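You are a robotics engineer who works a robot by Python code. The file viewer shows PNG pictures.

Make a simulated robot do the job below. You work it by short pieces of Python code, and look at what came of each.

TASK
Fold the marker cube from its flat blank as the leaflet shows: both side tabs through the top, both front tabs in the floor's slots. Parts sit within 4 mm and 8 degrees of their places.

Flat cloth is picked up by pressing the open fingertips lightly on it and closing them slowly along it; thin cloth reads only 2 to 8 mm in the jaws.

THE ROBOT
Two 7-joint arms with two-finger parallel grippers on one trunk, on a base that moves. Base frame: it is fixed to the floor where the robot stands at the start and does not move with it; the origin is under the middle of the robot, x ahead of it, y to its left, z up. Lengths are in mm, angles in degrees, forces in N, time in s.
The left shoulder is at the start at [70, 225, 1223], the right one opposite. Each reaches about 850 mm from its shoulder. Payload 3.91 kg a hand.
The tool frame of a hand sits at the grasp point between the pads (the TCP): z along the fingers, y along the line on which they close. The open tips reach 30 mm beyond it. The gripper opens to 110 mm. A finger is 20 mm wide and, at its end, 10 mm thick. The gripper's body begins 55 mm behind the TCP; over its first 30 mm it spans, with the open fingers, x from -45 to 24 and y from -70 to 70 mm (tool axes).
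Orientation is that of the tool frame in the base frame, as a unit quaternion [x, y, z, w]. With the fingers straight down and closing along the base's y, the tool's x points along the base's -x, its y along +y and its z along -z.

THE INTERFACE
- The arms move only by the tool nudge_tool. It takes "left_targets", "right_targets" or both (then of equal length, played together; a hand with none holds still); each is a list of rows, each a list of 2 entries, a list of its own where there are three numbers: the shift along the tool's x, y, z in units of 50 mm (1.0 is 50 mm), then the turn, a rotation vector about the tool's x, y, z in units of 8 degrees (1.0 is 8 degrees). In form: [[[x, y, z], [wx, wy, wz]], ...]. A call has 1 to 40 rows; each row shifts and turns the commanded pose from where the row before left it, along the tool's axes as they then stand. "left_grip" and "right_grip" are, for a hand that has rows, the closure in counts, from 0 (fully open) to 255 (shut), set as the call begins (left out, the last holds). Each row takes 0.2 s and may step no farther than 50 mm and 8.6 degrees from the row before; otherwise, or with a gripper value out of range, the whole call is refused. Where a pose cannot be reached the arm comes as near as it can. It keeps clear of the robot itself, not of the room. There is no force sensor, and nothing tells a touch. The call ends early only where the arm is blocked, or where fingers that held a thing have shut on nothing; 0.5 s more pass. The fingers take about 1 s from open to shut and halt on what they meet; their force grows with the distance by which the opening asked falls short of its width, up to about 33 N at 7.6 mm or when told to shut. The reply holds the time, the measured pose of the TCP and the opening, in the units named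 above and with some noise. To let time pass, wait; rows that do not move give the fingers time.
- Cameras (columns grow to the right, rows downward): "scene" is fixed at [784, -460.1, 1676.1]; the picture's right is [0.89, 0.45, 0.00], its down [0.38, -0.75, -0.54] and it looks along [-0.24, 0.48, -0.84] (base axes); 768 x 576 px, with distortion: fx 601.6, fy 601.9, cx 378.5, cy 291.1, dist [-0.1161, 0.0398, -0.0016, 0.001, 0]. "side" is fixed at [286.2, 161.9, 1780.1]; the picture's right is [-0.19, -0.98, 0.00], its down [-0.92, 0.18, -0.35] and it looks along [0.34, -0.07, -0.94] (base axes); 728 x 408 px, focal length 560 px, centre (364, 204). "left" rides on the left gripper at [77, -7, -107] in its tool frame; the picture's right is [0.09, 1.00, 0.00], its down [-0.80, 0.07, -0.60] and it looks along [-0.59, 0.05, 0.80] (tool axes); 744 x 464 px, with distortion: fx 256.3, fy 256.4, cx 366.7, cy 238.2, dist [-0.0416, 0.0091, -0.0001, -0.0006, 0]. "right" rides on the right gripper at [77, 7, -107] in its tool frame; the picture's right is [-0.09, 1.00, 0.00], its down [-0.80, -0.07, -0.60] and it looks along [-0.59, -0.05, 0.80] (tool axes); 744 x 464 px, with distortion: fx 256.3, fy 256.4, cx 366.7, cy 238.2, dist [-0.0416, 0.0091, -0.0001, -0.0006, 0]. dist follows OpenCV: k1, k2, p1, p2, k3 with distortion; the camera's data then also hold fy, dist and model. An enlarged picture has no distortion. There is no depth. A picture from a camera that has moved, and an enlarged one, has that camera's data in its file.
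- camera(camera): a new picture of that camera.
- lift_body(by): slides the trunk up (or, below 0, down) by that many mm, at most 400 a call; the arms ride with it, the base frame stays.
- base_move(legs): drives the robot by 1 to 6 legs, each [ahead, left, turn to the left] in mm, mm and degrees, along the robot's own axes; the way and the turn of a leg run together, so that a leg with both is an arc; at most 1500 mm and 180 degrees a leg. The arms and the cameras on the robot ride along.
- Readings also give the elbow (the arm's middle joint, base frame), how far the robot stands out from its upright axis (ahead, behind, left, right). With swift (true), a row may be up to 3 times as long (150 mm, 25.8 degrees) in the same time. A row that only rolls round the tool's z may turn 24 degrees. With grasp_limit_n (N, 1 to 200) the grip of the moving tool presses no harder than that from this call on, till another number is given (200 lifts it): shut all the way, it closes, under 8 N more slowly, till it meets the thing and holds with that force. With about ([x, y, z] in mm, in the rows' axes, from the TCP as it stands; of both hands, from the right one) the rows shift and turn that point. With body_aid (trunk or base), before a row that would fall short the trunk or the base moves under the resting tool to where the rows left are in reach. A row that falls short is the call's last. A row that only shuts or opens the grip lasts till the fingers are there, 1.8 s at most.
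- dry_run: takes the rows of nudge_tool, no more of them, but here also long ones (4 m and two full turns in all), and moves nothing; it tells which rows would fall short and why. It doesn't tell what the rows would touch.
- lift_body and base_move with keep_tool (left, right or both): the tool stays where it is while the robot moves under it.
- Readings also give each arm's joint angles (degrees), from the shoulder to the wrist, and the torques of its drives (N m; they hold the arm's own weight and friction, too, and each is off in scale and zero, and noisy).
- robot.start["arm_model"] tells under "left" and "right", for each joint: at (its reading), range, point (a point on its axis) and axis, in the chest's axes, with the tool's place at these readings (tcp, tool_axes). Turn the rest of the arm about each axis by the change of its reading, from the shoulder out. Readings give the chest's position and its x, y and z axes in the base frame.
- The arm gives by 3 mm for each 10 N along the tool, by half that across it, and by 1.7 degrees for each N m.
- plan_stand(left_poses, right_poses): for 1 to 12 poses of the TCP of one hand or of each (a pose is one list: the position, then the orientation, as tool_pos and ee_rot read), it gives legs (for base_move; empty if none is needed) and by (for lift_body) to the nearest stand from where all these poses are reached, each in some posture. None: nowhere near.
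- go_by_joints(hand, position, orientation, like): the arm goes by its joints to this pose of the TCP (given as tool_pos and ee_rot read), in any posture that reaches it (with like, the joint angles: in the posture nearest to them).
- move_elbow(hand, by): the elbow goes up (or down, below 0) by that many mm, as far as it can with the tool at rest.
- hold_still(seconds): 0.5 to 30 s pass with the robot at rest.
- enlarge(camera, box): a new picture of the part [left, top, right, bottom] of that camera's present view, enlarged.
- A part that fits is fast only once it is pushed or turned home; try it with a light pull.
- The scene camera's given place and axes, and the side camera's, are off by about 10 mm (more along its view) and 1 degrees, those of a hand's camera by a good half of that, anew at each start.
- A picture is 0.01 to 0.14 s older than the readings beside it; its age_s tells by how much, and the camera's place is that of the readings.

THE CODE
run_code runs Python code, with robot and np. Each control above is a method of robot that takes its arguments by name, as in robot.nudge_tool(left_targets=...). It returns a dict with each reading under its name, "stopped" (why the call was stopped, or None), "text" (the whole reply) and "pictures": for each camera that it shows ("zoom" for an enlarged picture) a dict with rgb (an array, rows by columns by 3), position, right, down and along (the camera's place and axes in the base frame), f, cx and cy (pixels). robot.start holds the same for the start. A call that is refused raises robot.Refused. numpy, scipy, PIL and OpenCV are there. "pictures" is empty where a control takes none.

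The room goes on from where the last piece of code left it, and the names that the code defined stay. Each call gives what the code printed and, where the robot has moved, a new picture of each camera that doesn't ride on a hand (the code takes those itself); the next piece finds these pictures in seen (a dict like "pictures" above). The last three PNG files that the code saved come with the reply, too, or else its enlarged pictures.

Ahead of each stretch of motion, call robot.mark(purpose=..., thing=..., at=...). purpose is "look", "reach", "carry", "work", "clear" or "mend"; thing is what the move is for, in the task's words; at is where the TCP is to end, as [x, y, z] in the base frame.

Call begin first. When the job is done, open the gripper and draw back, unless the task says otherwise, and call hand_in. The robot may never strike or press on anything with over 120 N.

Request:
begin()

```text
The code runs in /workdir/runs/start0.
clock: 0.0
left_tool_pos: [423.2, 131.0, 1042.8]
left_ee_rot: [0.0, 1.0, 0.0, -0.001]
left_width: 109.7
left_joint angles: [115.9, 37.8, -103.8, 114.8, -83.7, 19.3, 165.6]
left_joint torques: [13.48, -0.62, 7.55, -2.27, -0.05, 0.04, -0.06]
left_elbow: [295.8, 393.8, 1328.7]
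right_tool_pos: [426.8, -328.5, 1139.6]
right_ee_rot: [0.0, 1.0, 0.0, -0.001]
right_width: 110.1
right_joint angles: [-17.0, 132.3, 29.0, 110.5, -79.2, 39.1, 131.7]
right_joint torques: [7.84, 5.7, 8.26, -4.45, -0.08, 0.12, -0.09]
right_elbow: [146.5, -438.8, 1416.9]
trunk travel left (down, up): [-718.0, 222.0]
robot x, y, heading: [0.4, 3.5, 0.3]
stands out: [479.0, 265.0, 462.0, 523.0]
chest position: [5.1, -1.1, 1222.9]
chest axes: [[1.0, 0.0, -0.0037], [0.0, 1.0, 0.0007], [0.0037, -0.0007, 1.0]]
at 0 s; pictures: scene, side
```

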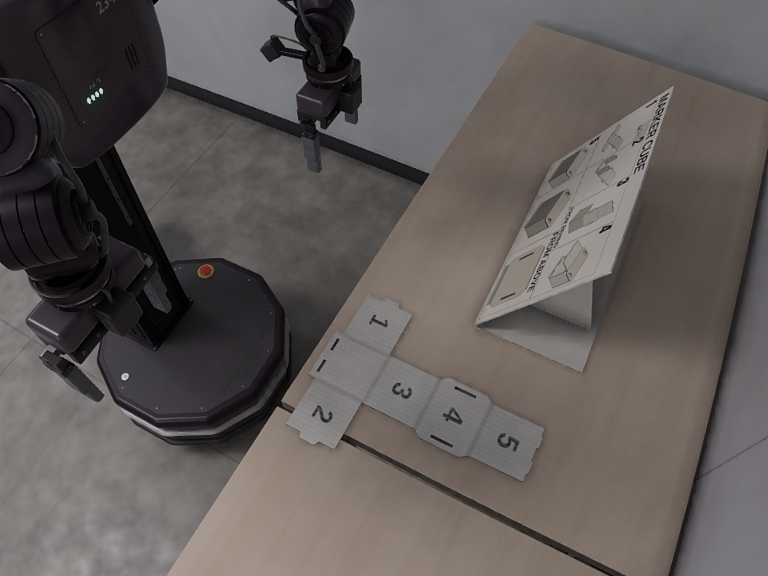

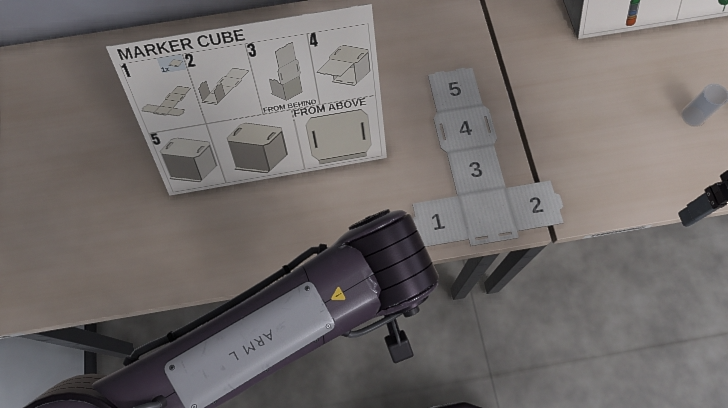

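```python
from PIL import Image
def sv(r,name,key='zoom'):
    Image.fromarray(r['pictures'][key]['rgb']).save(name)
r=robot.enlarge(camera='side',box=[100,0,400,200]); sv(r,'a.png')
print(r['text'])
print({k:v for k,v in r['pictures']['zoom'].items() if k!='rgb'}, r['pictures']['zoom']['rgb'].shape)
r=robot.enlarge(camera='side',box=[390,55,590,255]); sv(r,'b.png')
r=robot.enlarge(camera='scene',box=[270,270,570,495]); sv(r,'c.png')
print(robot.start['arm_model'])
print(robot.start.keys())
```

```text
2.04 times; it has an f, cx and cy of its own
{'position': array([ 286.2,  161.9, 1780.1]), 'right': array([-0.1914, -0.9815,  0.    ]), 'down': array([-0.9195,  0.1793, -0.3498]), 'along': array([ 0.3433, -0.067 , -0.9368]), 'f': 1143.4, 'cx': 596.6, 'cy': 416.2, 'age_s': 0.082} (408, 728, 3)
{'left': {'at': [115.93, 37.81, -103.75, 114.77, -83.72, 19.32, 165.57], 'range': [[-66.0, 170.0], [-23.0, 147.0], [-147.0, 147.0], [2.0, 144.0], [-84.0, 84.0], [-115.0, 115.0], [-172.0, 172.0]], 'point': [[65.5, 155.8, 0.3], [65.5, 225.8, 0.3], [129.4, 281.0, 31.6], [291.1, 394.5, 105.6], [390.1, 127.4, 83.6], [414.5, 133.5, 13.0], [414.9, 133.5, -42.0]], 'axis': [[0.0, -1.0, 0.0007], [-0.4406, 0.0006, 0.8977], [-0.7092, -0.6133, -0.3477], [0.2972, 0.1872, -0.9363], [-0.9118, -0.2354, -0.3364], [-0.2492, 0.9685, -0.0022], [-0.0064, 0.0007, 1.0]], 'slides': [False, False, False, False, False, False, False], 'tcp': [415.8, 133.4, -177.0], 'tool_axes': [[-1.0, 0.0001, -0.0064], [0.0001, 1.0, -0.0007], [0.0064, -0.0007, -1.0]]}, 'right': {'at': [-17.03, 132.27, 29.0, 110.5, -79.16, 39.15, 131.72], 'range': [[-66.0, 170.0], [-23.0, 147.0], [-147.0, 147.0], [2.0, 144.0], [-84.0, 84.0], [-115.0, 115.0], [-172.0, 172.0]], 'point': [[65.5, -154.2, 0.5], [65.5, -224.2, 0.6], [83.0, -290.7, 58.6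], [142.8, -439.5, 195.7], [384.8, -290.2, 168.1], [416.6, -325.6, 110.2], [417.0, -325.7, 55.2]], 'axis': [[0.0, -1.0, 0.0007], [-0.9572, 0.0002, 0.2894], [0.1947, -0.7395, 0.6444], [-0.2767, 0.5888, 0.7594], [0.5118, -0.5785, 0.6351], [0.7467, 0.6652, 0.0041], [0.0063, -0.001, -1.0]], 'slides': [False, False, False, False, False, False, False], 'tcp': [417.8, -325.8, -79.8], 'tool_axes': [[-1.0, 0.0005, -0.0063], [0.0005, 1.0, -0.001], [0.0063, -0.001, -1.0]]}}
dict_keys(['stopped', 'text', 'clock', 'left_tool_pos', 'left_ee_rot', 'left_width', 'left_joint angles', 'left_joint torques', 'left_elbow', 'right_tool_pos', 'right_ee_rot', 'right_width', 'right_joint angles', 'right_joint torques', 'right_elbow', 'trunk travel left (down, up)', 'robot x, y, heading', 'stands out', 'chest position', 'chest axes', 'pictures', 'arm_model'])
at 0 s; pictures: a.png, b.png, c.png
```

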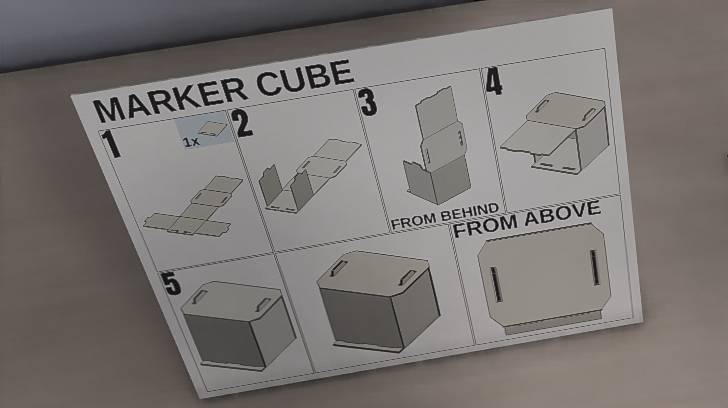

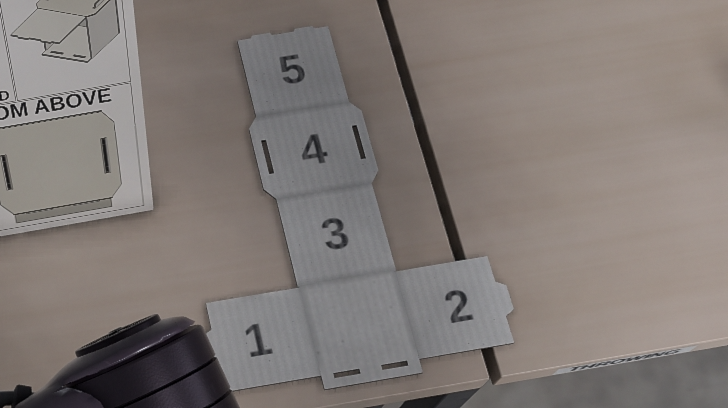

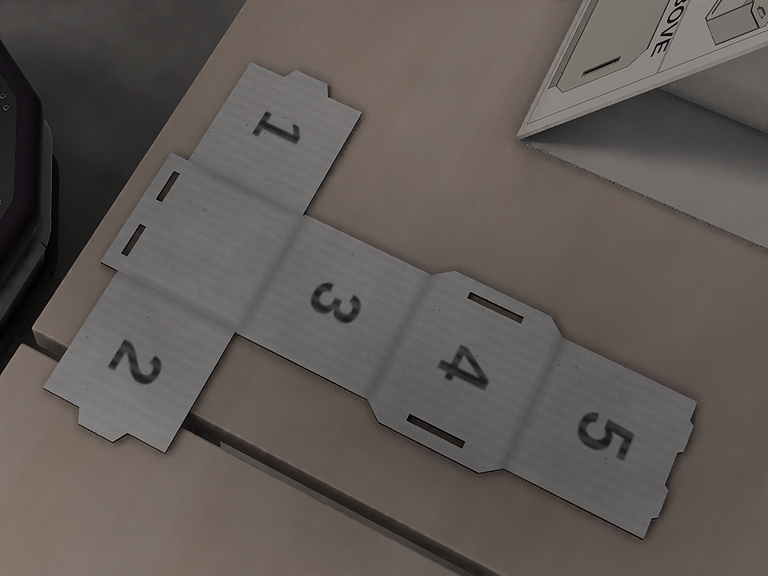

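```python
r=robot.enlarge(camera='side',box=[115,45,255,125]); sv(r,'a.png')
r=robot.enlarge(camera='side',box=[245,25,385,115]); sv(r,'b.png')
r=robot.enlarge(camera='side',box=[150,110,300,195]); sv(r,'c.png')
```

```text
at 0 s; pictures: a.png, b.png, c.png
```

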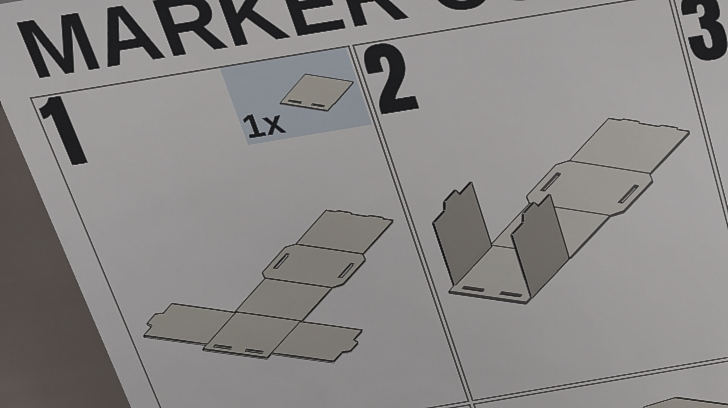

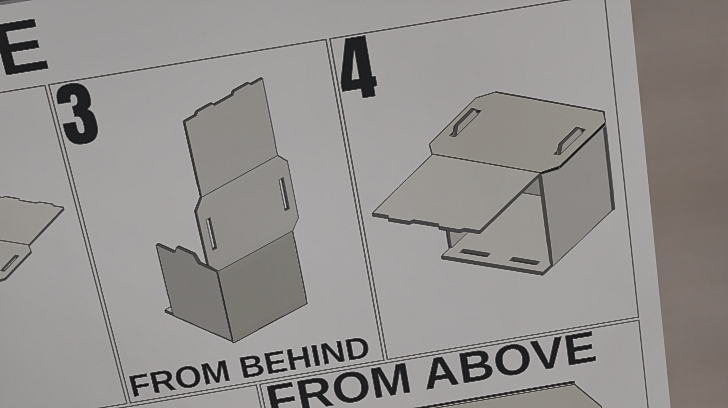

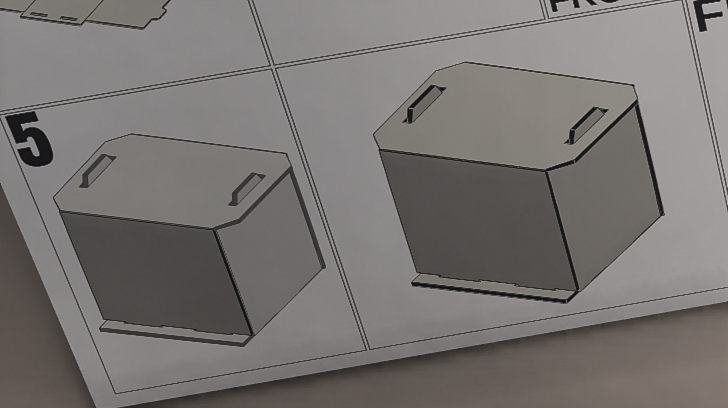

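```python
r=robot.enlarge(camera='side',box=[280,95,400,170]); sv(r,'a.png')
r=robot.camera(camera='left'); sv(r,'b.png','left');print({k:v for k,v in r['pictures']['left'].items() if k!='rgb'})
r=robot.camera(camera='right'); sv(r,'c.png','right');print({k:v for k,v in r['pictures']['right'].items() if k!='rgb'})
```

```text
{'position': array([ 346.7,  125.9, 1151.3]), 'right': array([-0.0879,  0.9961,  0.0013]), 'down': array([0.8012, 0.0699, 0.5943]), 'along': array([ 0.5918,  0.0533, -0.8042]), 'f': 256.3, 'cx': 366.7, 'cy': 238.2, 'fy': 256.4, 'dist': array([-0.0416,  0.0091, -0.0001, -0.0006,  0.    ]), 'model': 'radial', 'age_s': 0.047}
{'position': array([ 347.7, -322.1, 1248.1]), 'right': array([ 8.850e-02,  9.961e-01, -6.000e-04]), 'down': array([ 0.8009, -0.0708,  0.5946]), 'along': array([ 0.5923, -0.0531, -0.804 ]), 'f': 256.3, 'cx': 366.7, 'cy': 238.2, 'fy': 256.4, 'dist': array([-0.0416,  0.0091, -0.0001, -0.0006,  0.    ]), 'model': 'radial', 'age_s': 0.041}
at 0 s; pictures: a.png, b.png, c.png
```

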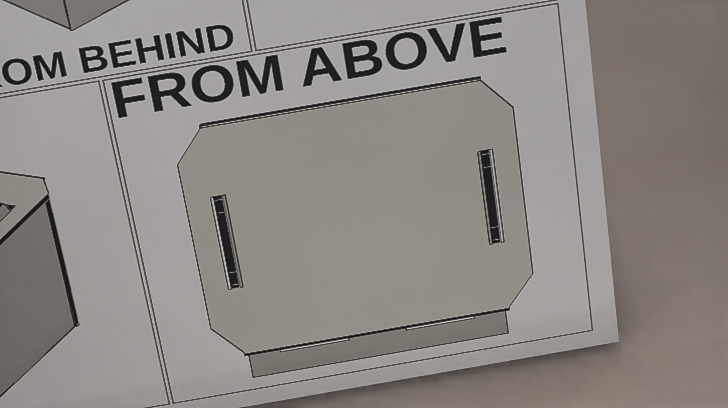

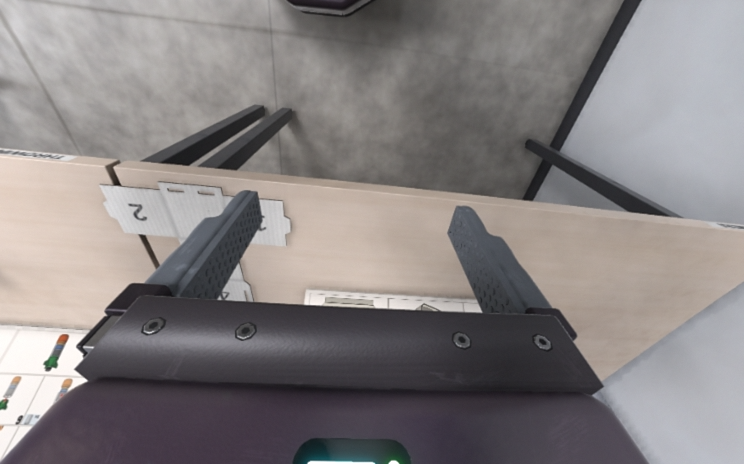

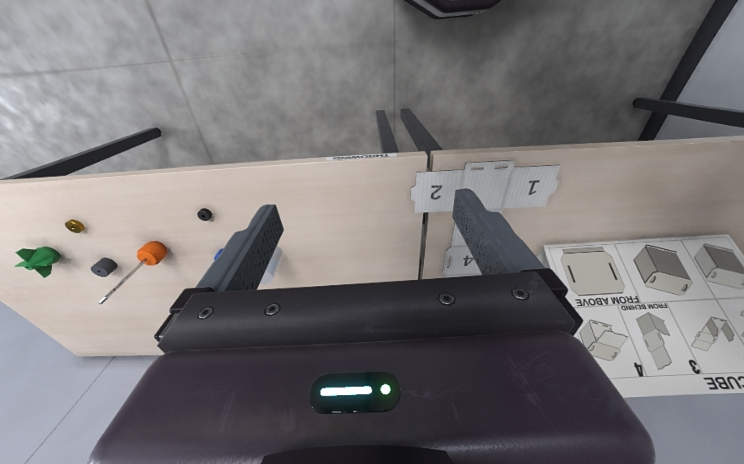

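```python
import pickle
Z={}
def zoom(cam,box,name):
    r=robot.enlarge(camera=cam,box=box); p=r['pictures']['zoom']; Z[name]=p
    Image.fromarray(p['rgb']).save(name+'.png'); print(name,r['text'],p['rgb'].shape,p['f'],p['cx'],p['cy'])
    return p
zoom('scene',[275,285,435,405],'s1')
zoom('scene',[275,350,415,455],'s2')
zoom('scene',[400,365,560,485],'s3')
```

```text
s1 4.76 times; it has an f, cx and cy of its own (576, 768, 3) 2863.4 497.3 29.1
s2 5.38 times; it has an f, cx and cy of its own (576, 768, 3) 3236.0 567.3 -317.3
s3 4.63 times; it has an f, cx and cy of its own (576, 768, 3) 2784.8 -95.4 -342.9
at 0 s; pictures: s1.png, s2.png, s3.png
```

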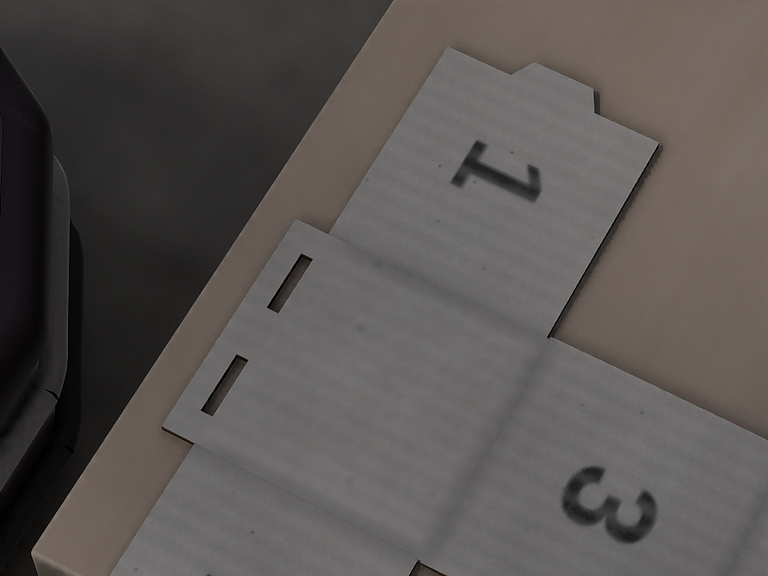

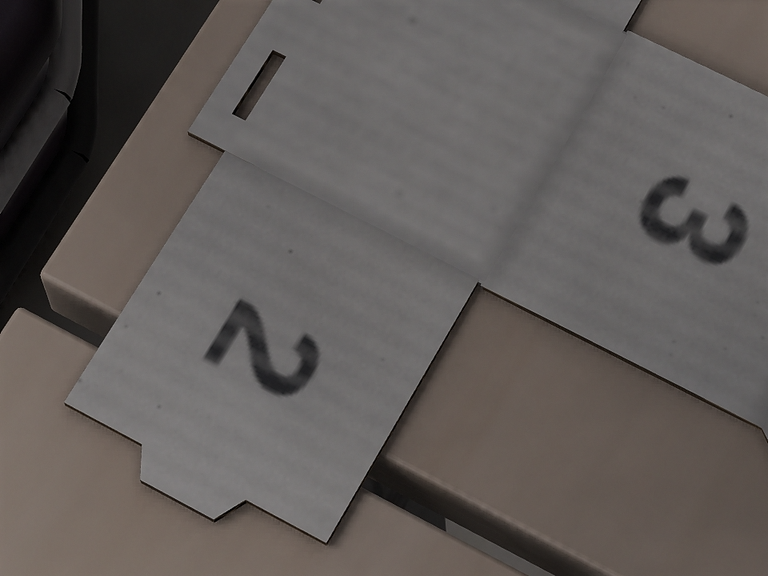

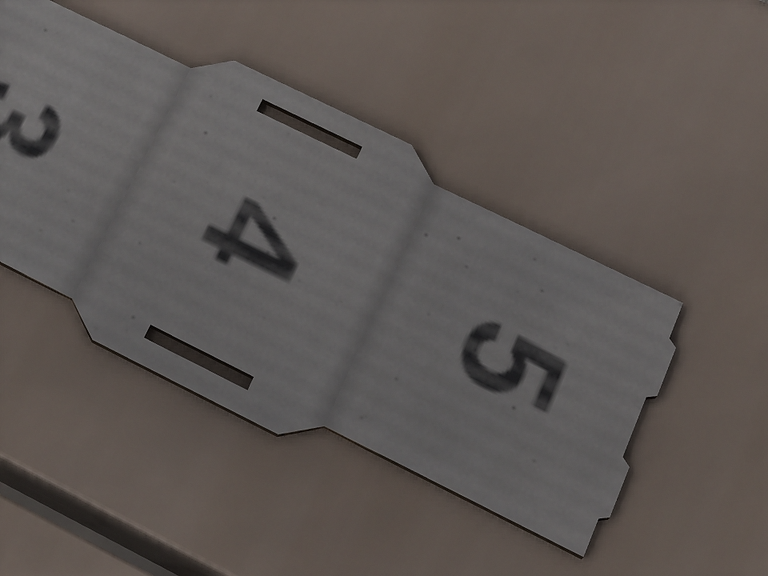

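```python
zoom('side',[405,165,575,255],'d1')
zoom('side',[390,60,560,160],'d2')
zoom('right',[395,145,575,255],'r1')
```

```text
d1 4.28 times; it has an f, cx and cy of its own (408, 728, 3) 2400.2 -175.6 178.3
d2 4.08 times; it has an f, cx and cy of its own (408, 728, 3) 2286.8 -88.9 587.5
r1 3.99 times; it has an f, cx and cy of its own (462, 744, 3) 1022.9 -113.2 388.0
at 0 s; pictures: d1.png, d2.png, r1.png
```

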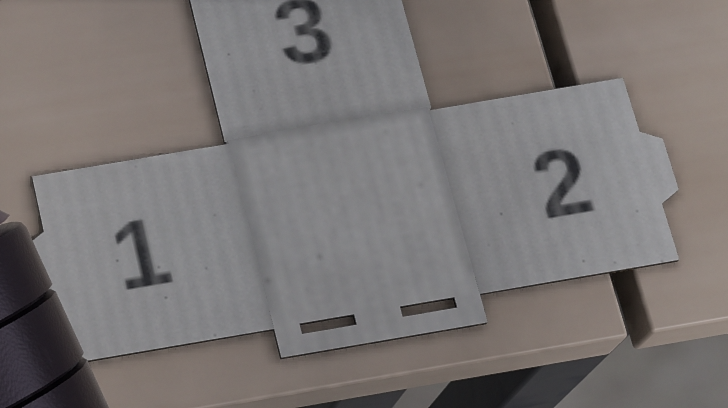

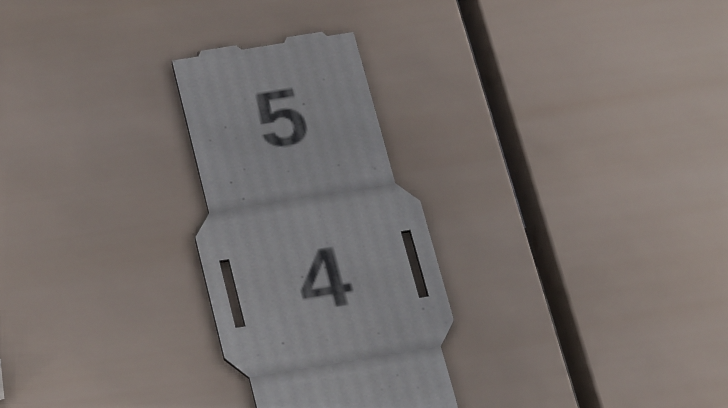

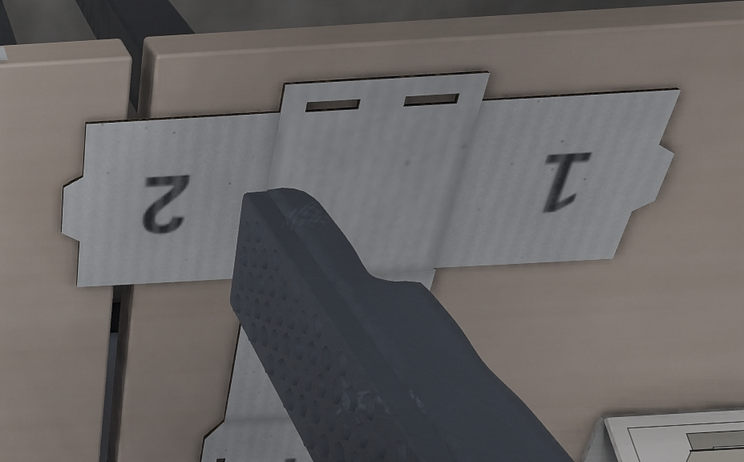

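```python
zoom('left',[90,160,300,290],'l1')
zoom('scene',[270,20,430,190],'sh1')
zoom('scene',[20,220,220,410],'sh2')
```

```text
l1 3.37 times; it has an f, cx and cy of its own (462, 744, 3) 864.2 969.3 277.1
sh1 3.27 times; it has an f, cx and cy of its own (576, 768, 3) 1964.5 480.2 906.7
sh2 2.90 times; it has an f, cx and cy of its own (576, 768, 3) 1745.1 1160.5 213.7
at 0 s; pictures: l1.png, sh1.png, sh2.png
```

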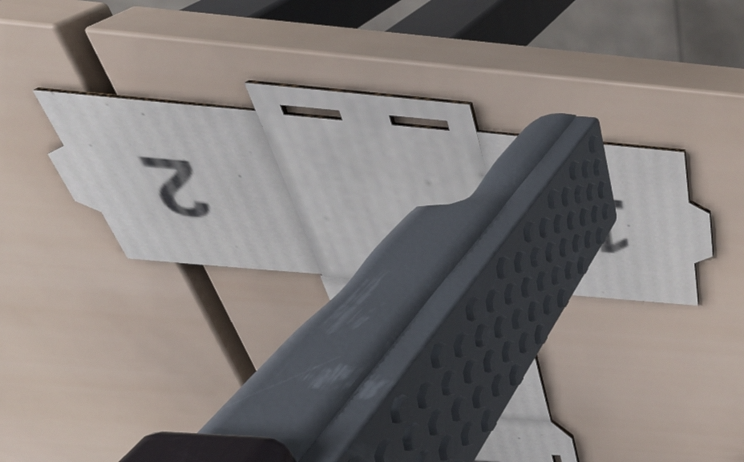

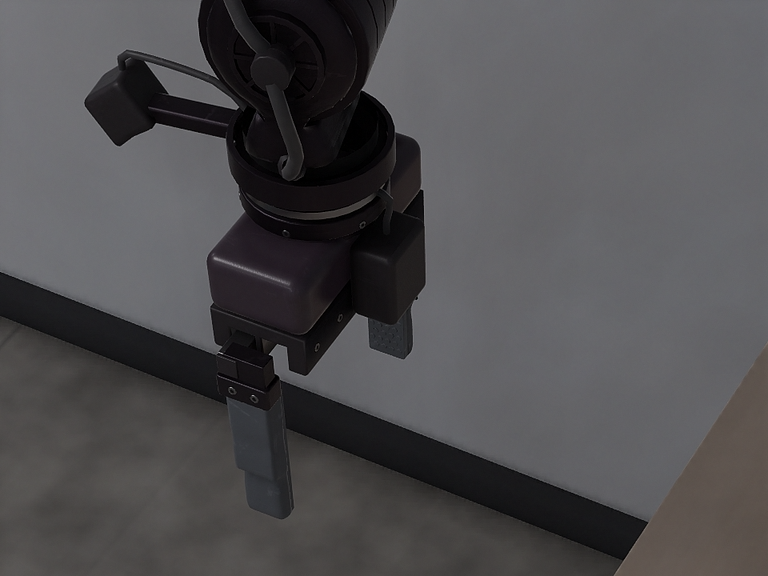

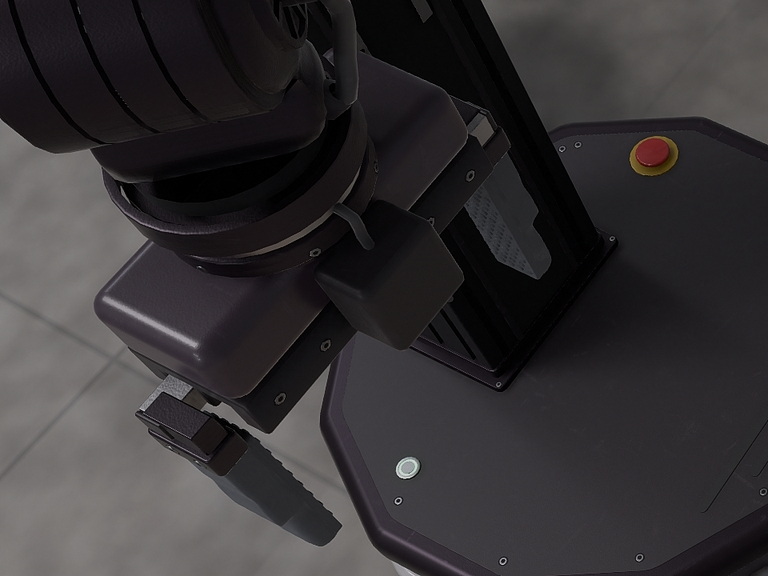

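```python
from scipy.spatial.transform import Rotation as Rot
from scipy.optimize import least_squares
obs={
'F1':{'s1':(296,220),'d1':(281,357),'r1':(489,73),'l1':(471,104)},
'F2':{'s1':(162,427),'s2':(188,132),'d1':(486,323),'r1':(285,85),'l1':(246,83)},
'A1f':{'s1':(448,46),'r1':(679,90),'l1':(684,152)},
'A1b':{'s1':(658,143),'d1':(32,177),'r1':(612,259),'l1':(697,305)},
'B1':{'s1':(549,337),'s2':(625,30),'d1':(226,144),'r1':(435,268)},
'B2':{'s1':(419,560),'s2':(478,283),'d1':(431,109),'l1':(321,275)},
'A2f':{'s2':(65,403),'d1':(678,260),'r1':(86,124),'l1':(34,90)},
'A2b':{'s2':(327,541),'d1':(621,78),'r1':(78,287),'l1':(127,258)},
'T2f':{'s2':(141,481),'d1':(678,190),'r1':(64,187),'l1':(49,154)},
'T2b':{'s2':(213,518),'d1':(662,138),'r1':(63,233),'l1':(76,201)},
'T2f0':{'s2':(142,443),'d1':(662,204),'r1':(84,177),'l1':(64,146)},
'T2b0':{'s2':(246,500),'d1':(640,131),'r1':(80,241),'l1':(102,213)},
'T1f':{'s1':(535,62),'r1':(674,154),'l1':(709,213)},
'T1b':{'s1':(593,88),'r1':(655,201),'l1':(712,256)},
'C1':{'s1':(329,233),'d1':(273,330),'r1':(483,100),'l1':(477,132)},
'C2':{'s1':(192,443),'s2':(224,151),'d1':(479,294),'r1':(280,113),'l1':(256,110)},
'E1':{'s3':(682,303),'d2':(173,60)},
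'E2':{'s3':(583,556),'d2':(353,32)},
'H451':{'s3':(434,184),'d2':(209,214)},
'H452':{'s3':(324,426),'d2':(395,183)},
'H341':{'s3':(192,68),'d2':(250,377)},
'H342':{'s3':(73,298),'d2':(441,346)},
'W1a':{'s3':(235,61),'d2':(225,359)},
'W1b':{'s3':(412,144),'d2':(196,236)},
'W2a':{'s3':(93,341),'d2':(453,320)},
'W2b':{'s3':(278,434),'d2':(419,199)},
'S1ao':{'s3':(263,99),'d2':(235,327)},'S1bo':{'s3':(362,147),'d2':(219,261)},'S1bi':{'s3':(356,159),'d2':(229,259)},'S1ai':{'s3':(257,111),'d2':(245,326)},
'S2ai':{'s3':(151,325),'d2':(418,297)},'S2bi':{'s3':(253,377),'d2':(401,231)},'S2bo':{'s3':(247,390),'d2':(411,230)},'S2ao':{'s3':(144,338),'d2':(429,296)},
'G1of':{'s1':(301,254),'d1':(302,334),'r1':(459,93),'l1':(448,120)},'G1ob':{'s1':(313,259),'d1':(299,324),'r1':(456,103),'l1':(450,131)},
'G1if':{'s1':(267,307),'d1':(357,325),'r1':(405,96),'l1':(389,115)},'G1ib':{'s1':(279,313),'d1':(354,315),'r1':(403,106),'l1':(392,126)},
'G2of':{'s1':(201,411),'s2':(232,114),'d1':(457,308),'r1':(306,101),'l1':(280,105)},'G2ob':{'s1':(213,416),'s2':(246,120),'d1':(454,297),'r1':(305,111),'l1':(284,115)},
'G2if':{'s1':(237,354),'s2':(272,50),'d1':(403,317),'r1':(360,99),'l1':(339,110)},'G2ib':{'s1':(248,360),'s2':(286,56),'d1':(400,306),'r1':(359,109),'l1':(343,121)},
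}
camof={'s':0,'d':1,'l':2,'r':3}
def cam_R(p): return np.array([p['right'],p['down'],p['along']]).T
def proj_raw(p,X,d=np.zeros(6)):
    R=cam_R(p); c=p['position']+R@d[:3]; R=R@Rot.from_rotvec(np.radians(d[3:])).as_matrix()
    v=(np.atleast_2d(X)-c)@R
    return np.c_[p['f']*v[:,0]/v[:,2]+p['cx'],p['f']*v[:,1]/v[:,2]+p['cy']]
names=list(obs)
sig=np.array([[7,7,12,.7,.7,.7],[7,7,12,.7,.7,.7],[3.5,3.5,6,.4,.4,.4],[3.5,3.5,6,.4,.4,.4]])
def res(x):
    D=x[:24].reshape(4,6); z=x[24]; P=x[25:].reshape(-1,2); r=list((D/sig).ravel())
    for n,q in zip(names,P):
        for k,uv in obs[n].items():
            r+=list((proj_raw(Z[k],[q[0],q[1],z],D[camof[k[0]]])[0]-uv)/0.8)
    return np.array(r)
x0=np.r_[np.zeros(24),750,np.tile([600,-150],len(names))]
s=least_squares(res,x0,loss='soft_l1')
D=s.x[:24].reshape(4,6);print(D.round(2),s.x[24],np.abs(s.fun[24:]).mean())
cov=np.linalg.inv(s.jac.T@s.jac);print(np.sqrt(np.diag(cov))[24:29])
P=dict(zip(names,s.x[25:].reshape(-1,2)))
o=(P['B1']+P['B2'])/2; u=(P['E1']+P['E2'])/2-(P['F1']+P['F2'])/2;u/=np.linalg.norm(u);v=np.array([-u[1],u[0]])
print(o,np.degrees(np.arctan2(u[1],u[0])))
for n in names: print(n,P[n].round(1),round((P[n]-o)@u,1),round((P[n]-o)@v,1))
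```

```text
[[ 2.8   2.85 -7.5  -0.37  0.45  0.26]
 [ 5.13  1.47 -4.2  -0.38 -0.93  0.63]
 [-1.1  -3.61  4.77  0.35  0.36  0.39]
 [ 3.9   2.14 -5.85  0.81  0.24  0.04]] 809.4393439774279 0.4657342135518773
[6.84942492 4.11573686 3.11277846 4.08231296 3.41179185]
[ 614.81697268 -113.24616912] -1.6198878056959358
F1 [518.3 -66.2] -97.8 44.3
F2 [ 515.9 -154.7] -97.8 -44.3
A1f [533.5  20.2] -85.1 131.1
A1b [617.9  17.6] -0.6 130.9
B1 [616.1 -67.9] -0.0 45.4
B2 [ 613.5 -158.6] 0.0 -45.4
A2f [ 526.2 -241.8] -84.9 -131.0
A2b [ 610.7 -243.7] -0.4 -130.5
T2f [ 556.5 -251.5] -54.4 -139.8
T2b [ 579.9 -251.8] -31.0 -139.5
T2f0 [ 551.6 -242.4] -59.6 -130.9
T2b0 [ 585.3 -243.5] -25.8 -131.0
T1f [564.2  28.3] -54.6 140.1
T1b [587.7  27.7] -31.1 140.1
C1 [530.8 -65.9] -85.4 44.9
C2 [ 528.2 -155.3] -85.4 -44.5
E1 [881.3 -75.2] 265.3 45.6
E2 [ 878.8 -166.2] 265.4 -45.5
H451 [794.8 -72.4] 178.8 45.9
H452 [ 792.3 -164. ] 178.8 -45.8
H341 [706.6 -70. ] 90.5 45.8
H342 [ 703.9 -161.5] 90.4 -45.7
W1a [718.5 -61.1] 102.2 55.1
W1b [783.5 -62.7] 167.2 55.3
W2a [ 715.6 -171.3] 102.4 -55.2
W2b [ 780.5 -172.8] 167.3 -54.9
S1ao [732.7 -69.6] 116.6 46.9
S1bo [768.7 -70.8] 152.6 46.7
S1bi [768.6 -75.7] 152.6 41.9
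S1ai [732.5 -74.5] 116.5 42.1
S2ai [ 730.3 -158.3] 116.7 -41.7
S2bi [ 766.2 -159.6] 152.6 -42.0
S2bo [ 766.  -164.3] 152.6 -46.8
S2ao [ 729.9 -163.3] 116.5 -46.8
G1of [526.3 -77.3] -89.5 33.5
G1ob [531.  -77.3] -84.8 33.5
G1if [ 525.7 -100.8] -89.5 9.9
G1ib [ 530.4 -100.8] -84.8 10.0
G2of [ 524.5 -144.2] -89.4 -33.5
G2ob [ 529.1 -144.1] -84.8 -33.2
G2if [ 525.1 -120.7] -89.5 -10.0
G2ib [ 529.7 -120.7] -84.8 -9.8
at 0 s; pictures: none, as the robot has not moved
```

```python
def res3(x):
    D=x[:24].reshape(4,6); P=x[24:].reshape(-1,3); r=list((D/sig).ravel())
    for n,q in zip(names,P):
        for k,uv in obs[n].items():
            r+=list((proj_raw(Z[k],q,D[camof[k[0]]])[0]-uv)/0.8)
    fl=[P[names.index(n)][2] for n in names if n[0] in 'FBCG']
    r+=list((np.array(fl)-np.mean(fl))/0.1)
    return np.array(r)
s3=least_squares(res3,np.r_[s.x[:24],np.c_[s.x[25:].reshape(-1,2),np.full(len(names),809)].ravel()],loss='soft_l1')
for n,q in zip(names,s3.x[24:].reshape(-1,3)): print(n,q.round(1),end='; ')
zoom('left',[130,170,290,310],'lf1')
zoom('left',[420,185,580,325],'lf2')
zoom('right',[170,185,330,315],'rf1')
```

```text
F1 [520.4 -66.5 810. ]; F2 [ 517.9 -155.1  810. ]; A1f [535.5  19.8 810. ]; A1b [619.9  17.2 810.4]; B1 [618.1 -68.1 810.1]; B2 [ 615.6 -159.   810.1]; A2f [ 528.3 -242.1  809.8]; A2b [ 612.7 -244.1  810.8]; T2f [ 558.6 -251.9  809.8]; T2b [ 582.  -252.2  810.6]; T2f0 [ 553.6 -242.7  810.7]; T2b0 [ 587.4 -243.9  810.5]; T1f [566.2  27.9 810.2]; T1b [589.7  27.2 810.7]; C1 [532.8 -66.3 810.1]; C2 [ 530.3 -155.7  810.1]; E1 [883.2 -75.7 811.6]; E2 [ 880.8 -166.6  811.1]; H451 [796.9 -72.6 809.9]; H452 [ 794.3 -164.3  810.5]; H341 [708.6 -70.3 810.6]; H342 [ 705.9 -161.8  810.6]; W1a [720.5 -61.2 809.9]; W1b [785.4 -63.3 811.8]; W2a [ 717.7 -171.6  809.9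]; W2b [ 782.5 -173.3  811.4]; S1ao [734.7 -70.  810.9]; S1bo [770.8 -71.1 810.3]; S1bi [770.6 -76.1 810.6]; S1ai [734.5 -74.8 810.5]; S2ai [ 732.4 -158.6  810.6]; S2bi [ 768.2 -160.   811. ]; S2bo [ 768.  -164.7  810.8]; S2ao [ 732.  -163.7  810.7]; G1of [528.4 -77.6 810.1]; G1ob [533.  -77.7 810.1]; G1if [ 527.7 -101.1  810.1]; G1ib [ 532.4 -101.2  810.1]; G2of [ 526.6 -144.5  810.1]; G2ob [ 531.2 -144.4  810.1]; G2if [ 527.1 -121.   810.1]; G2ib [ 531.8 -121.   810.1]; lf1 3.20 times; it has an f, cx and cy of its own (462, 744, 3) 819.6 885.2 224.8
lf2 3.20 times; it has an f, cx and cy of its own (462, 744, 3) 821.0 -66.2 175.1
rf1 3.47 times; it has an f, cx and cy of its own (462, 744, 3) 889.2 784.9 188.7
at 0 s; pictures: lf1.png, lf2.png, rf1.png
```

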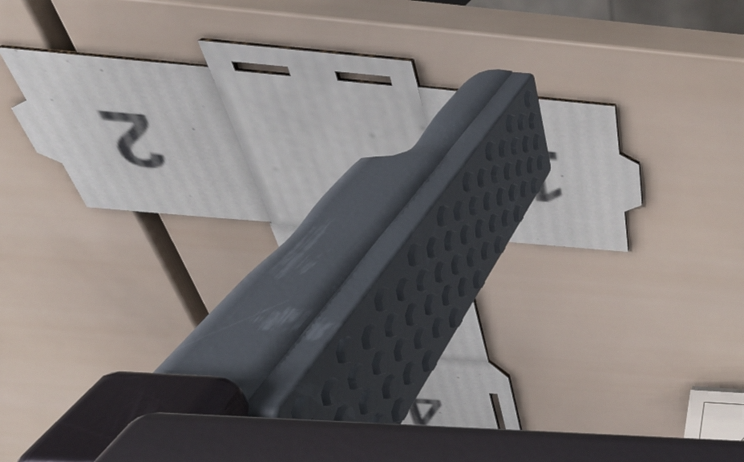

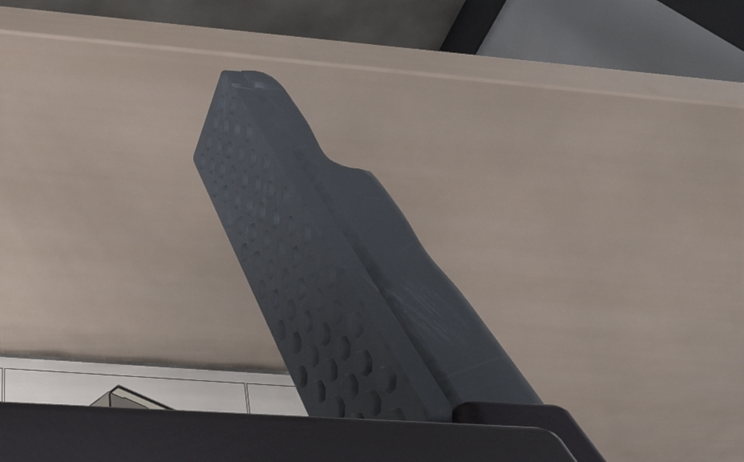

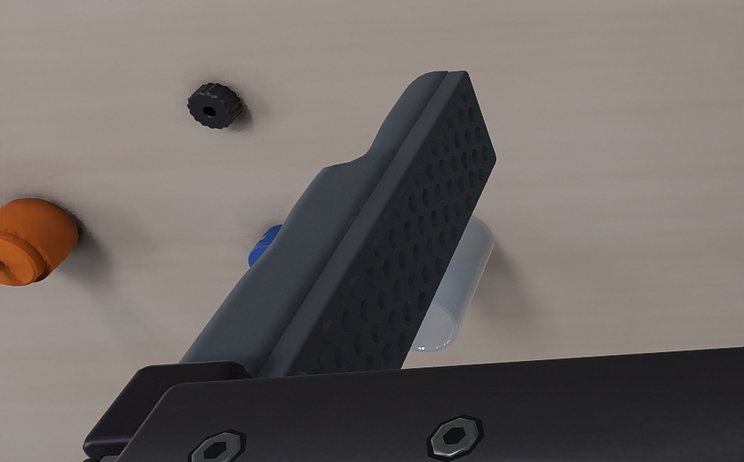

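```python
zoom('scene',[280,100,390,182],'sh3')
zoom('scene',[25,335,135,417],'sh4')
zoom('side',[640,160,728,235],'dh1')
```

```text
sh3 6.84 times; it has an f, cx and cy of its own (576, 768, 3) 4114.9 686.3 1323.9
sh4 6.32 times; it has an f, cx and cy of its own (576, 768, 3) 3801.4 2338.8 -271.4
dh1 5.44 times; it has an f, cx and cy of its own (408, 728, 3) 3049.0 -1252.2 239.4
at 0 s; pictures: sh3.png, sh4.png, dh1.png
```

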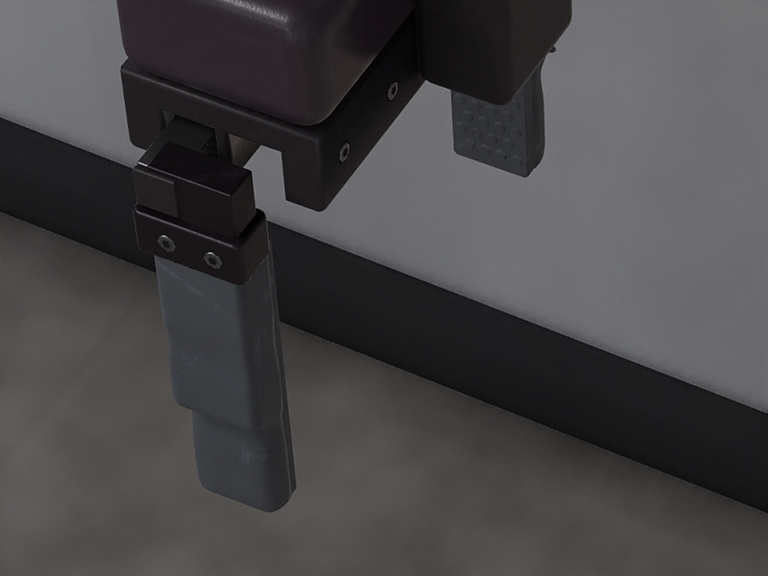

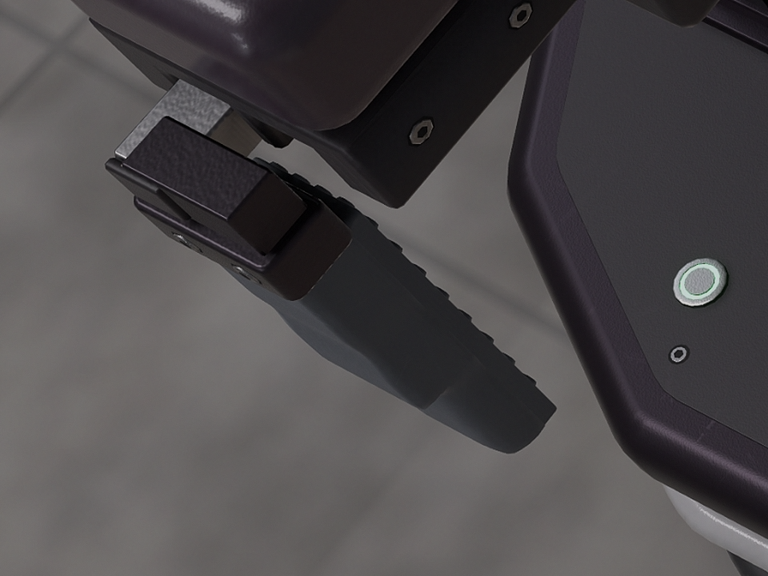

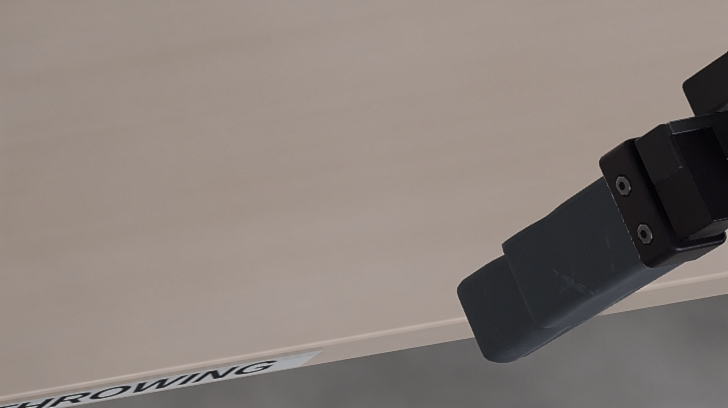

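```python
for i in range(4):
    r=robot.camera(camera='left'); p=r['pictures']['left']; print(list(r.keys()) if i==0 else '',p['position'],p['along'],p['right'])
for i in range(4):
    r=robot.camera(camera='right'); p=r['pictures']['right']; print(p['position'],p['along'],p['right'])
print(r['text'])
print(robot.start['left_tool_pos'],robot.start['left_ee_rot'])
print(robot.dry_run(left_targets=[[[0,0,0.1],[0,0,0]]]))
zoom('right',[425,170,585,300],'rf2')
zoom('left',[90,170,214,247],'l2')
zoom('right',[400,140,524,217],'r2')
import time
```

```text
['stopped', 'text', 'taken', 'pictures'] [ 346.7  125.9 1151.3] [ 0.5918  0.0533 -0.8042] [-0.0879  0.9961  0.0013]
 [ 346.7  125.9 1151.3] [ 0.5918  0.0533 -0.8042] [-0.0879  0.9961  0.0013]
 [ 346.7  125.9 1151.3] [ 0.5918  0.0533 -0.8042] [-0.0879  0.9961  0.0013]
 [ 346.7  125.9 1151.3] [ 0.5918  0.0533 -0.8042] [-0.0879  0.9961  0.0013]
[ 347.7 -322.1 1248.1] [ 0.5923 -0.0531 -0.804 ] [ 8.850e-02  9.961e-01 -6.000e-04]
[ 347.7 -322.1 1248.1] [ 0.5923 -0.0531 -0.804 ] [ 8.850e-02  9.961e-01 -6.000e-04]
[ 347.7 -322.1 1248.1] [ 0.5923 -0.0531 -0.804 ] [ 8.850e-02  9.961e-01 -6.000e-04]
[ 347.7 -322.1 1248.1] [ 0.5923 -0.0531 -0.804 ] [ 8.850e-02  9.961e-01 -6.000e-04]
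taken
[423.2, 131.0, 1042.8] [0.0, 1.0, 0.0, -0.001]
{'stopped': None, 'text': 'every row is in reach', 'every row is in reach': '', 'pictures': {}}
rf2 3.45 times; it has an f, cx and cy of its own (462, 744, 3) 884.0 -117.0 242.2
l2 5.60 times; it has an f, cx and cy of its own (462, 744, 3) 1436.3 1610.6 403.7
r2 5.84 times; it has an f, cx and cy of its own (462, 744, 3) 1497.1 -194.6 585.6
at 0 s; pictures: scene, side, rf2.png, l2.png, r2.png
```

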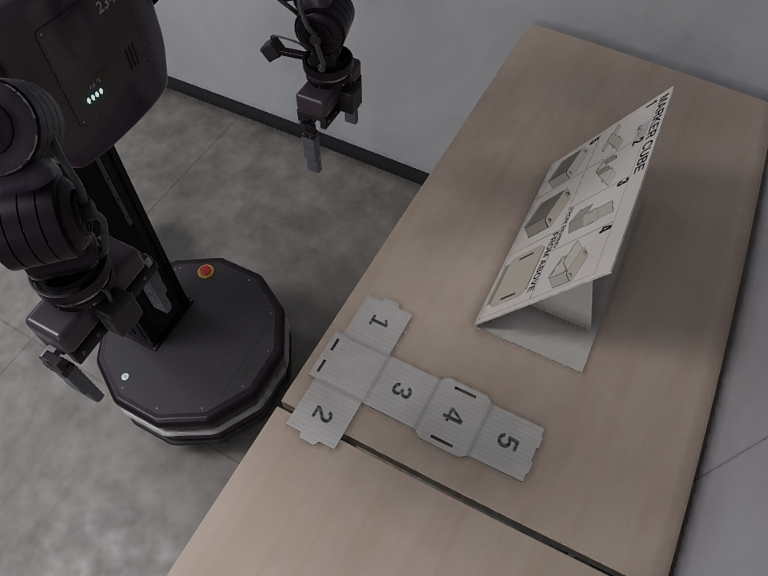

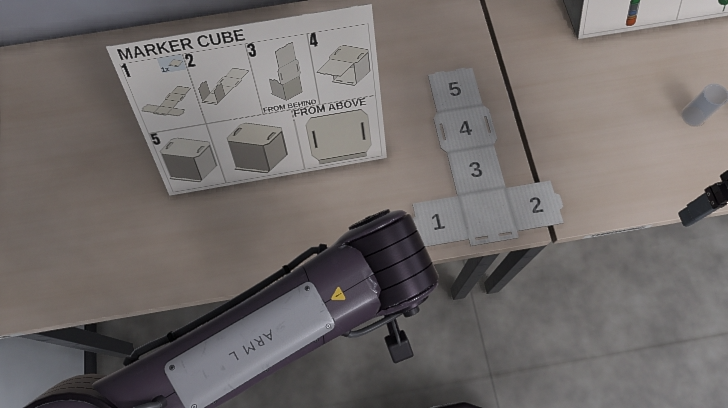

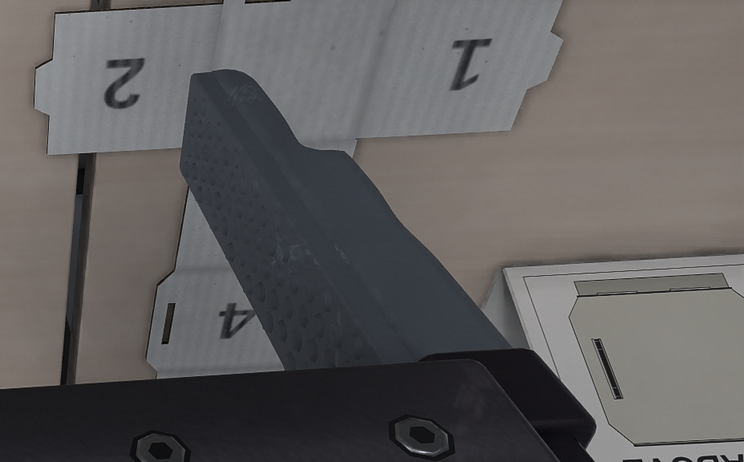

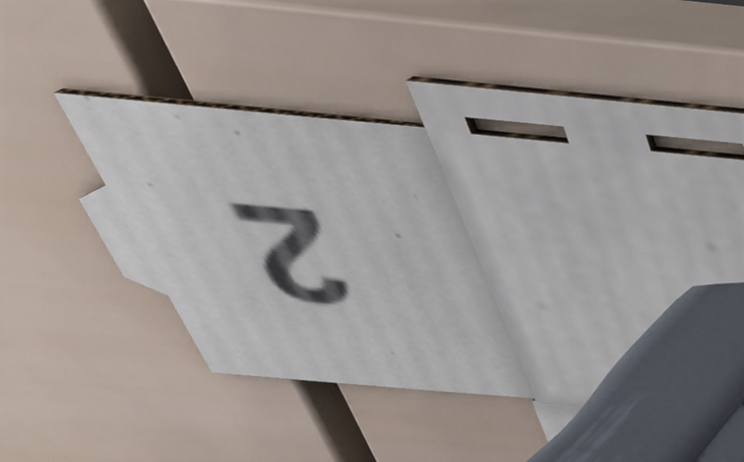

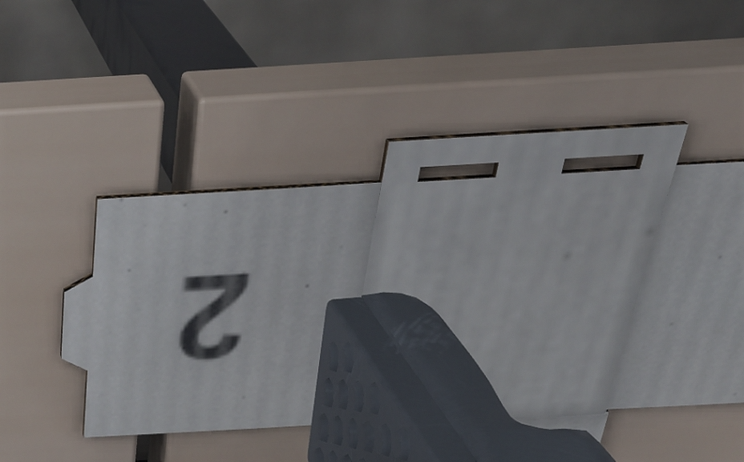

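```python
# nominal hand camera mounts
def orth(M):
    U,_,Vt=np.linalg.svd(M); return U@Vt
Rdown=np.diag([-1.,1,-1])
st=robot.start
MNT={}
for h,k in(('left','l1'),('right','r1')):
    Rt=Rot.from_quat(st[h+'_ee_rot']).as_matrix()
    print(h,(Rt.T@cam_R(Z[k])).T.round(4),Rt.T@(Z[k]['position']-st[h+'_tool_pos']))
def ray(p,uv,d=np.zeros(6)):
    R=cam_R(p); c=p['position']+R@d[:3]; R=R@Rot.from_rotvec(np.radians(d[3:])).as_matrix()
    v=R@np.array([(uv[0]-p['cx'])/p['f'],(uv[1]-p['cy'])/p['f'],1]); return c,v/np.linalg.norm(v)
def tri(rays):
    A=sum(np.eye(3)-np.outer(v,v) for c,v in rays); b=sum((np.eye(3)-np.outer(v,v))@c for c,v in rays)
    X=np.linalg.solve(A,b); return X,[float(np.linalg.norm(np.cross(X-c,v)).round(1)) for c,v in rays]
def tipw(h,x,y): return np.array(st[h+'_tool_pos'])+Rot.from_quat(st[h+'_ee_rot']).apply([x,y,30])
tips=[('lf1',(532,73),tipw('left',10,-55)),('lf1',(551,168),tipw('left',-10,-55)),('lf2',(222,70),tipw('left',10,55)),('lf2',(193,159),tipw('left',-10,55)),
('rf1',(467,70),tipw('right',10,-55)),('rf1',(497,159),tipw('right',-10,-55)),('rf2',(191,73),tipw('right',10,55)),('rf2',(180,171),tipw('right',-10,55)),
('sh3',(454,152),tipw('left',10,55)),('sh3',(526,178),tipw('left',-10,55)),('sh3',(297,487),tipw('left',-10,-55)),('sh4',(557,407),tipw('right',-10,-55)),('sh2',(538,280),tipw('right',-10,55))]
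def resb(x):
    D=x[:24].reshape(4,6); off=x[-6:].reshape(2,3)
    r=list(res(x[:-6]))+list(off.ravel()/1.0)
    for k,uv,X in tips: r+=list((proj_raw(Z[k],X+off[int(X[1]<-100)],D[camof[k[0]]])[0]-uv)/1.5)
    return np.array(r)
sb=least_squares(resb,np.r_[s.x,np.zeros(6)],loss='soft_l1')
D=sb.x[:24].reshape(4,6);print(D.round(2),sb.x[24],sb.x[-6:].round(1),(sb.fun[-26:]*1.5).round(1))
cov=np.linalg.inv(sb.jac.T@sb.jac);print(np.sqrt(np.diag(cov))[24:29])
P=dict(zip(names,sb.x[25:-6].reshape(-1,2)))
o=(P['B1']+P['B2'])/2; u=(P['E1']+P['E2'])/2-(P['F1']+P['F2'])/2;u/=np.linalg.norm(u);v=np.array([-u[1],u[0]])
print(o,np.degrees(np.arctan2(u[1],u[0])))
for n in names: print(n,round((P[n]-o)@u,1),round((P[n]-o)@v,1),end='; ')
def onz(k,uv,z):
    c,w=ray(Z[k],uv,D[camof[k[0]]]); return c+w*(z-c[2])/w[2]
zt=sb.x[24]-3
print('\nedge',onz('s1',(33,550),zt),onz('s1',(391,0),zt),onz('s2',(17,309),zt))
zoom('side',[364,0,728,204],'dd');zoom('right',[0,130,372,362],'rr');zoom('scene',[400,60,768,400],'ss')
```

```text
left [[ 0.0879  0.9961 -0.0011]
 [-0.8     0.0699 -0.5959]
 [-0.5934  0.0533  0.803 ]] [  76.71684678   -5.1        -108.34678315]
right [[-8.850e-02  9.961e-01  4.000e-04]
 [-7.997e-01 -7.080e-02 -5.962e-01]
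 [-5.939e-01 -5.310e-02  8.028e-01]] [  79.31684158    6.4        -108.34158316]
[[  6.66   6.52 -10.35  -0.39   0.38   0.3 ]
 [  3.41   1.77  -4.9   -0.33  -0.94   0.64]
 [  0.82  -6.25  10.28   0.22   0.21   0.37]
 [  2.14   1.24  -2.32   0.83   0.23   0.05]] 802.636744050002 [-0.2 -2.  -0.2  0.2  1.3  0.3] [ 0.7 -2.   0.3  3.2 -0.1 -2.3 -1.9  1.6 -0.3 -1.6  0.7  2.6  0.3 -0.6
 -1.2  0.5 -2.  -0.5  1.4 -0.   0.4 -0.5  0.1 -0.2 -0.7  0.6]
[1.39259195 1.04053575 1.58091406 1.06334626 1.54722194]
[ 617.98507618 -113.56949313] -1.640406879112839
F1 -98.6 44.7; F2 -98.5 -44.6; A1f -85.8 132.0; A1b -0.7 131.8; B1 -0.0 45.8; B2 0.0 -45.8; A2f -85.6 -132.0; A2b -0.4 -131.5; T2f -54.8 -140.9; T2b -31.2 -140.6; T2f0 -60.0 -131.9; T2b0 -26.0 -132.1; T1f -55.1 141.1; T1b -31.4 141.1; C1 -86.1 45.3; C2 -86.1 -44.8; E1 267.4 45.9; E2 267.5 -45.9; H451 180.2 46.3; H452 180.3 -46.1; H341 91.2 46.2; H342 91.1 -46.0; W1a 103.0 55.5; W1b 168.5 55.7; W2a 103.3 -55.6; W2b 168.7 -55.3; S1ao 117.5 47.3; S1bo 153.9 47.1; S1bi 153.9 42.2; S1ai 117.5 42.4; S2ai 117.7 -42.1; S2bi 153.9 -42.3; S2bo 153.8 -47.2; S2ao 117.5 -47.1; G1of -90.2 33.7; G1ob -85.5 33.8; G1if -90.2 10.0; G1ib -85.5 10.1; G2of -90.1 -33.7; G2ob -85.5 -33.5; G2if -90.2 -10.0; G2ib -85.5 -9.9; 
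edge [ 501.47378267 -211.28973275  799.63674405] [507.12645207  31.27433577 799.63674405] [ 500.88903324 -224.40934965  799.63674405]
dd 2.00 times; it has an f, cx and cy of its own (408, 728, 3) 1121.0 0.0 408.0
rr 1.90 times; it has an f, cx and cy of its own (462, 744, 3) 487.0 731.6 215.2
ss 1.61 times; it has an f, cx and cy of its own (576, 768, 3) 966.9 91.9 391.6
at 0 s; pictures: dd.png, rr.png, ss.png
```

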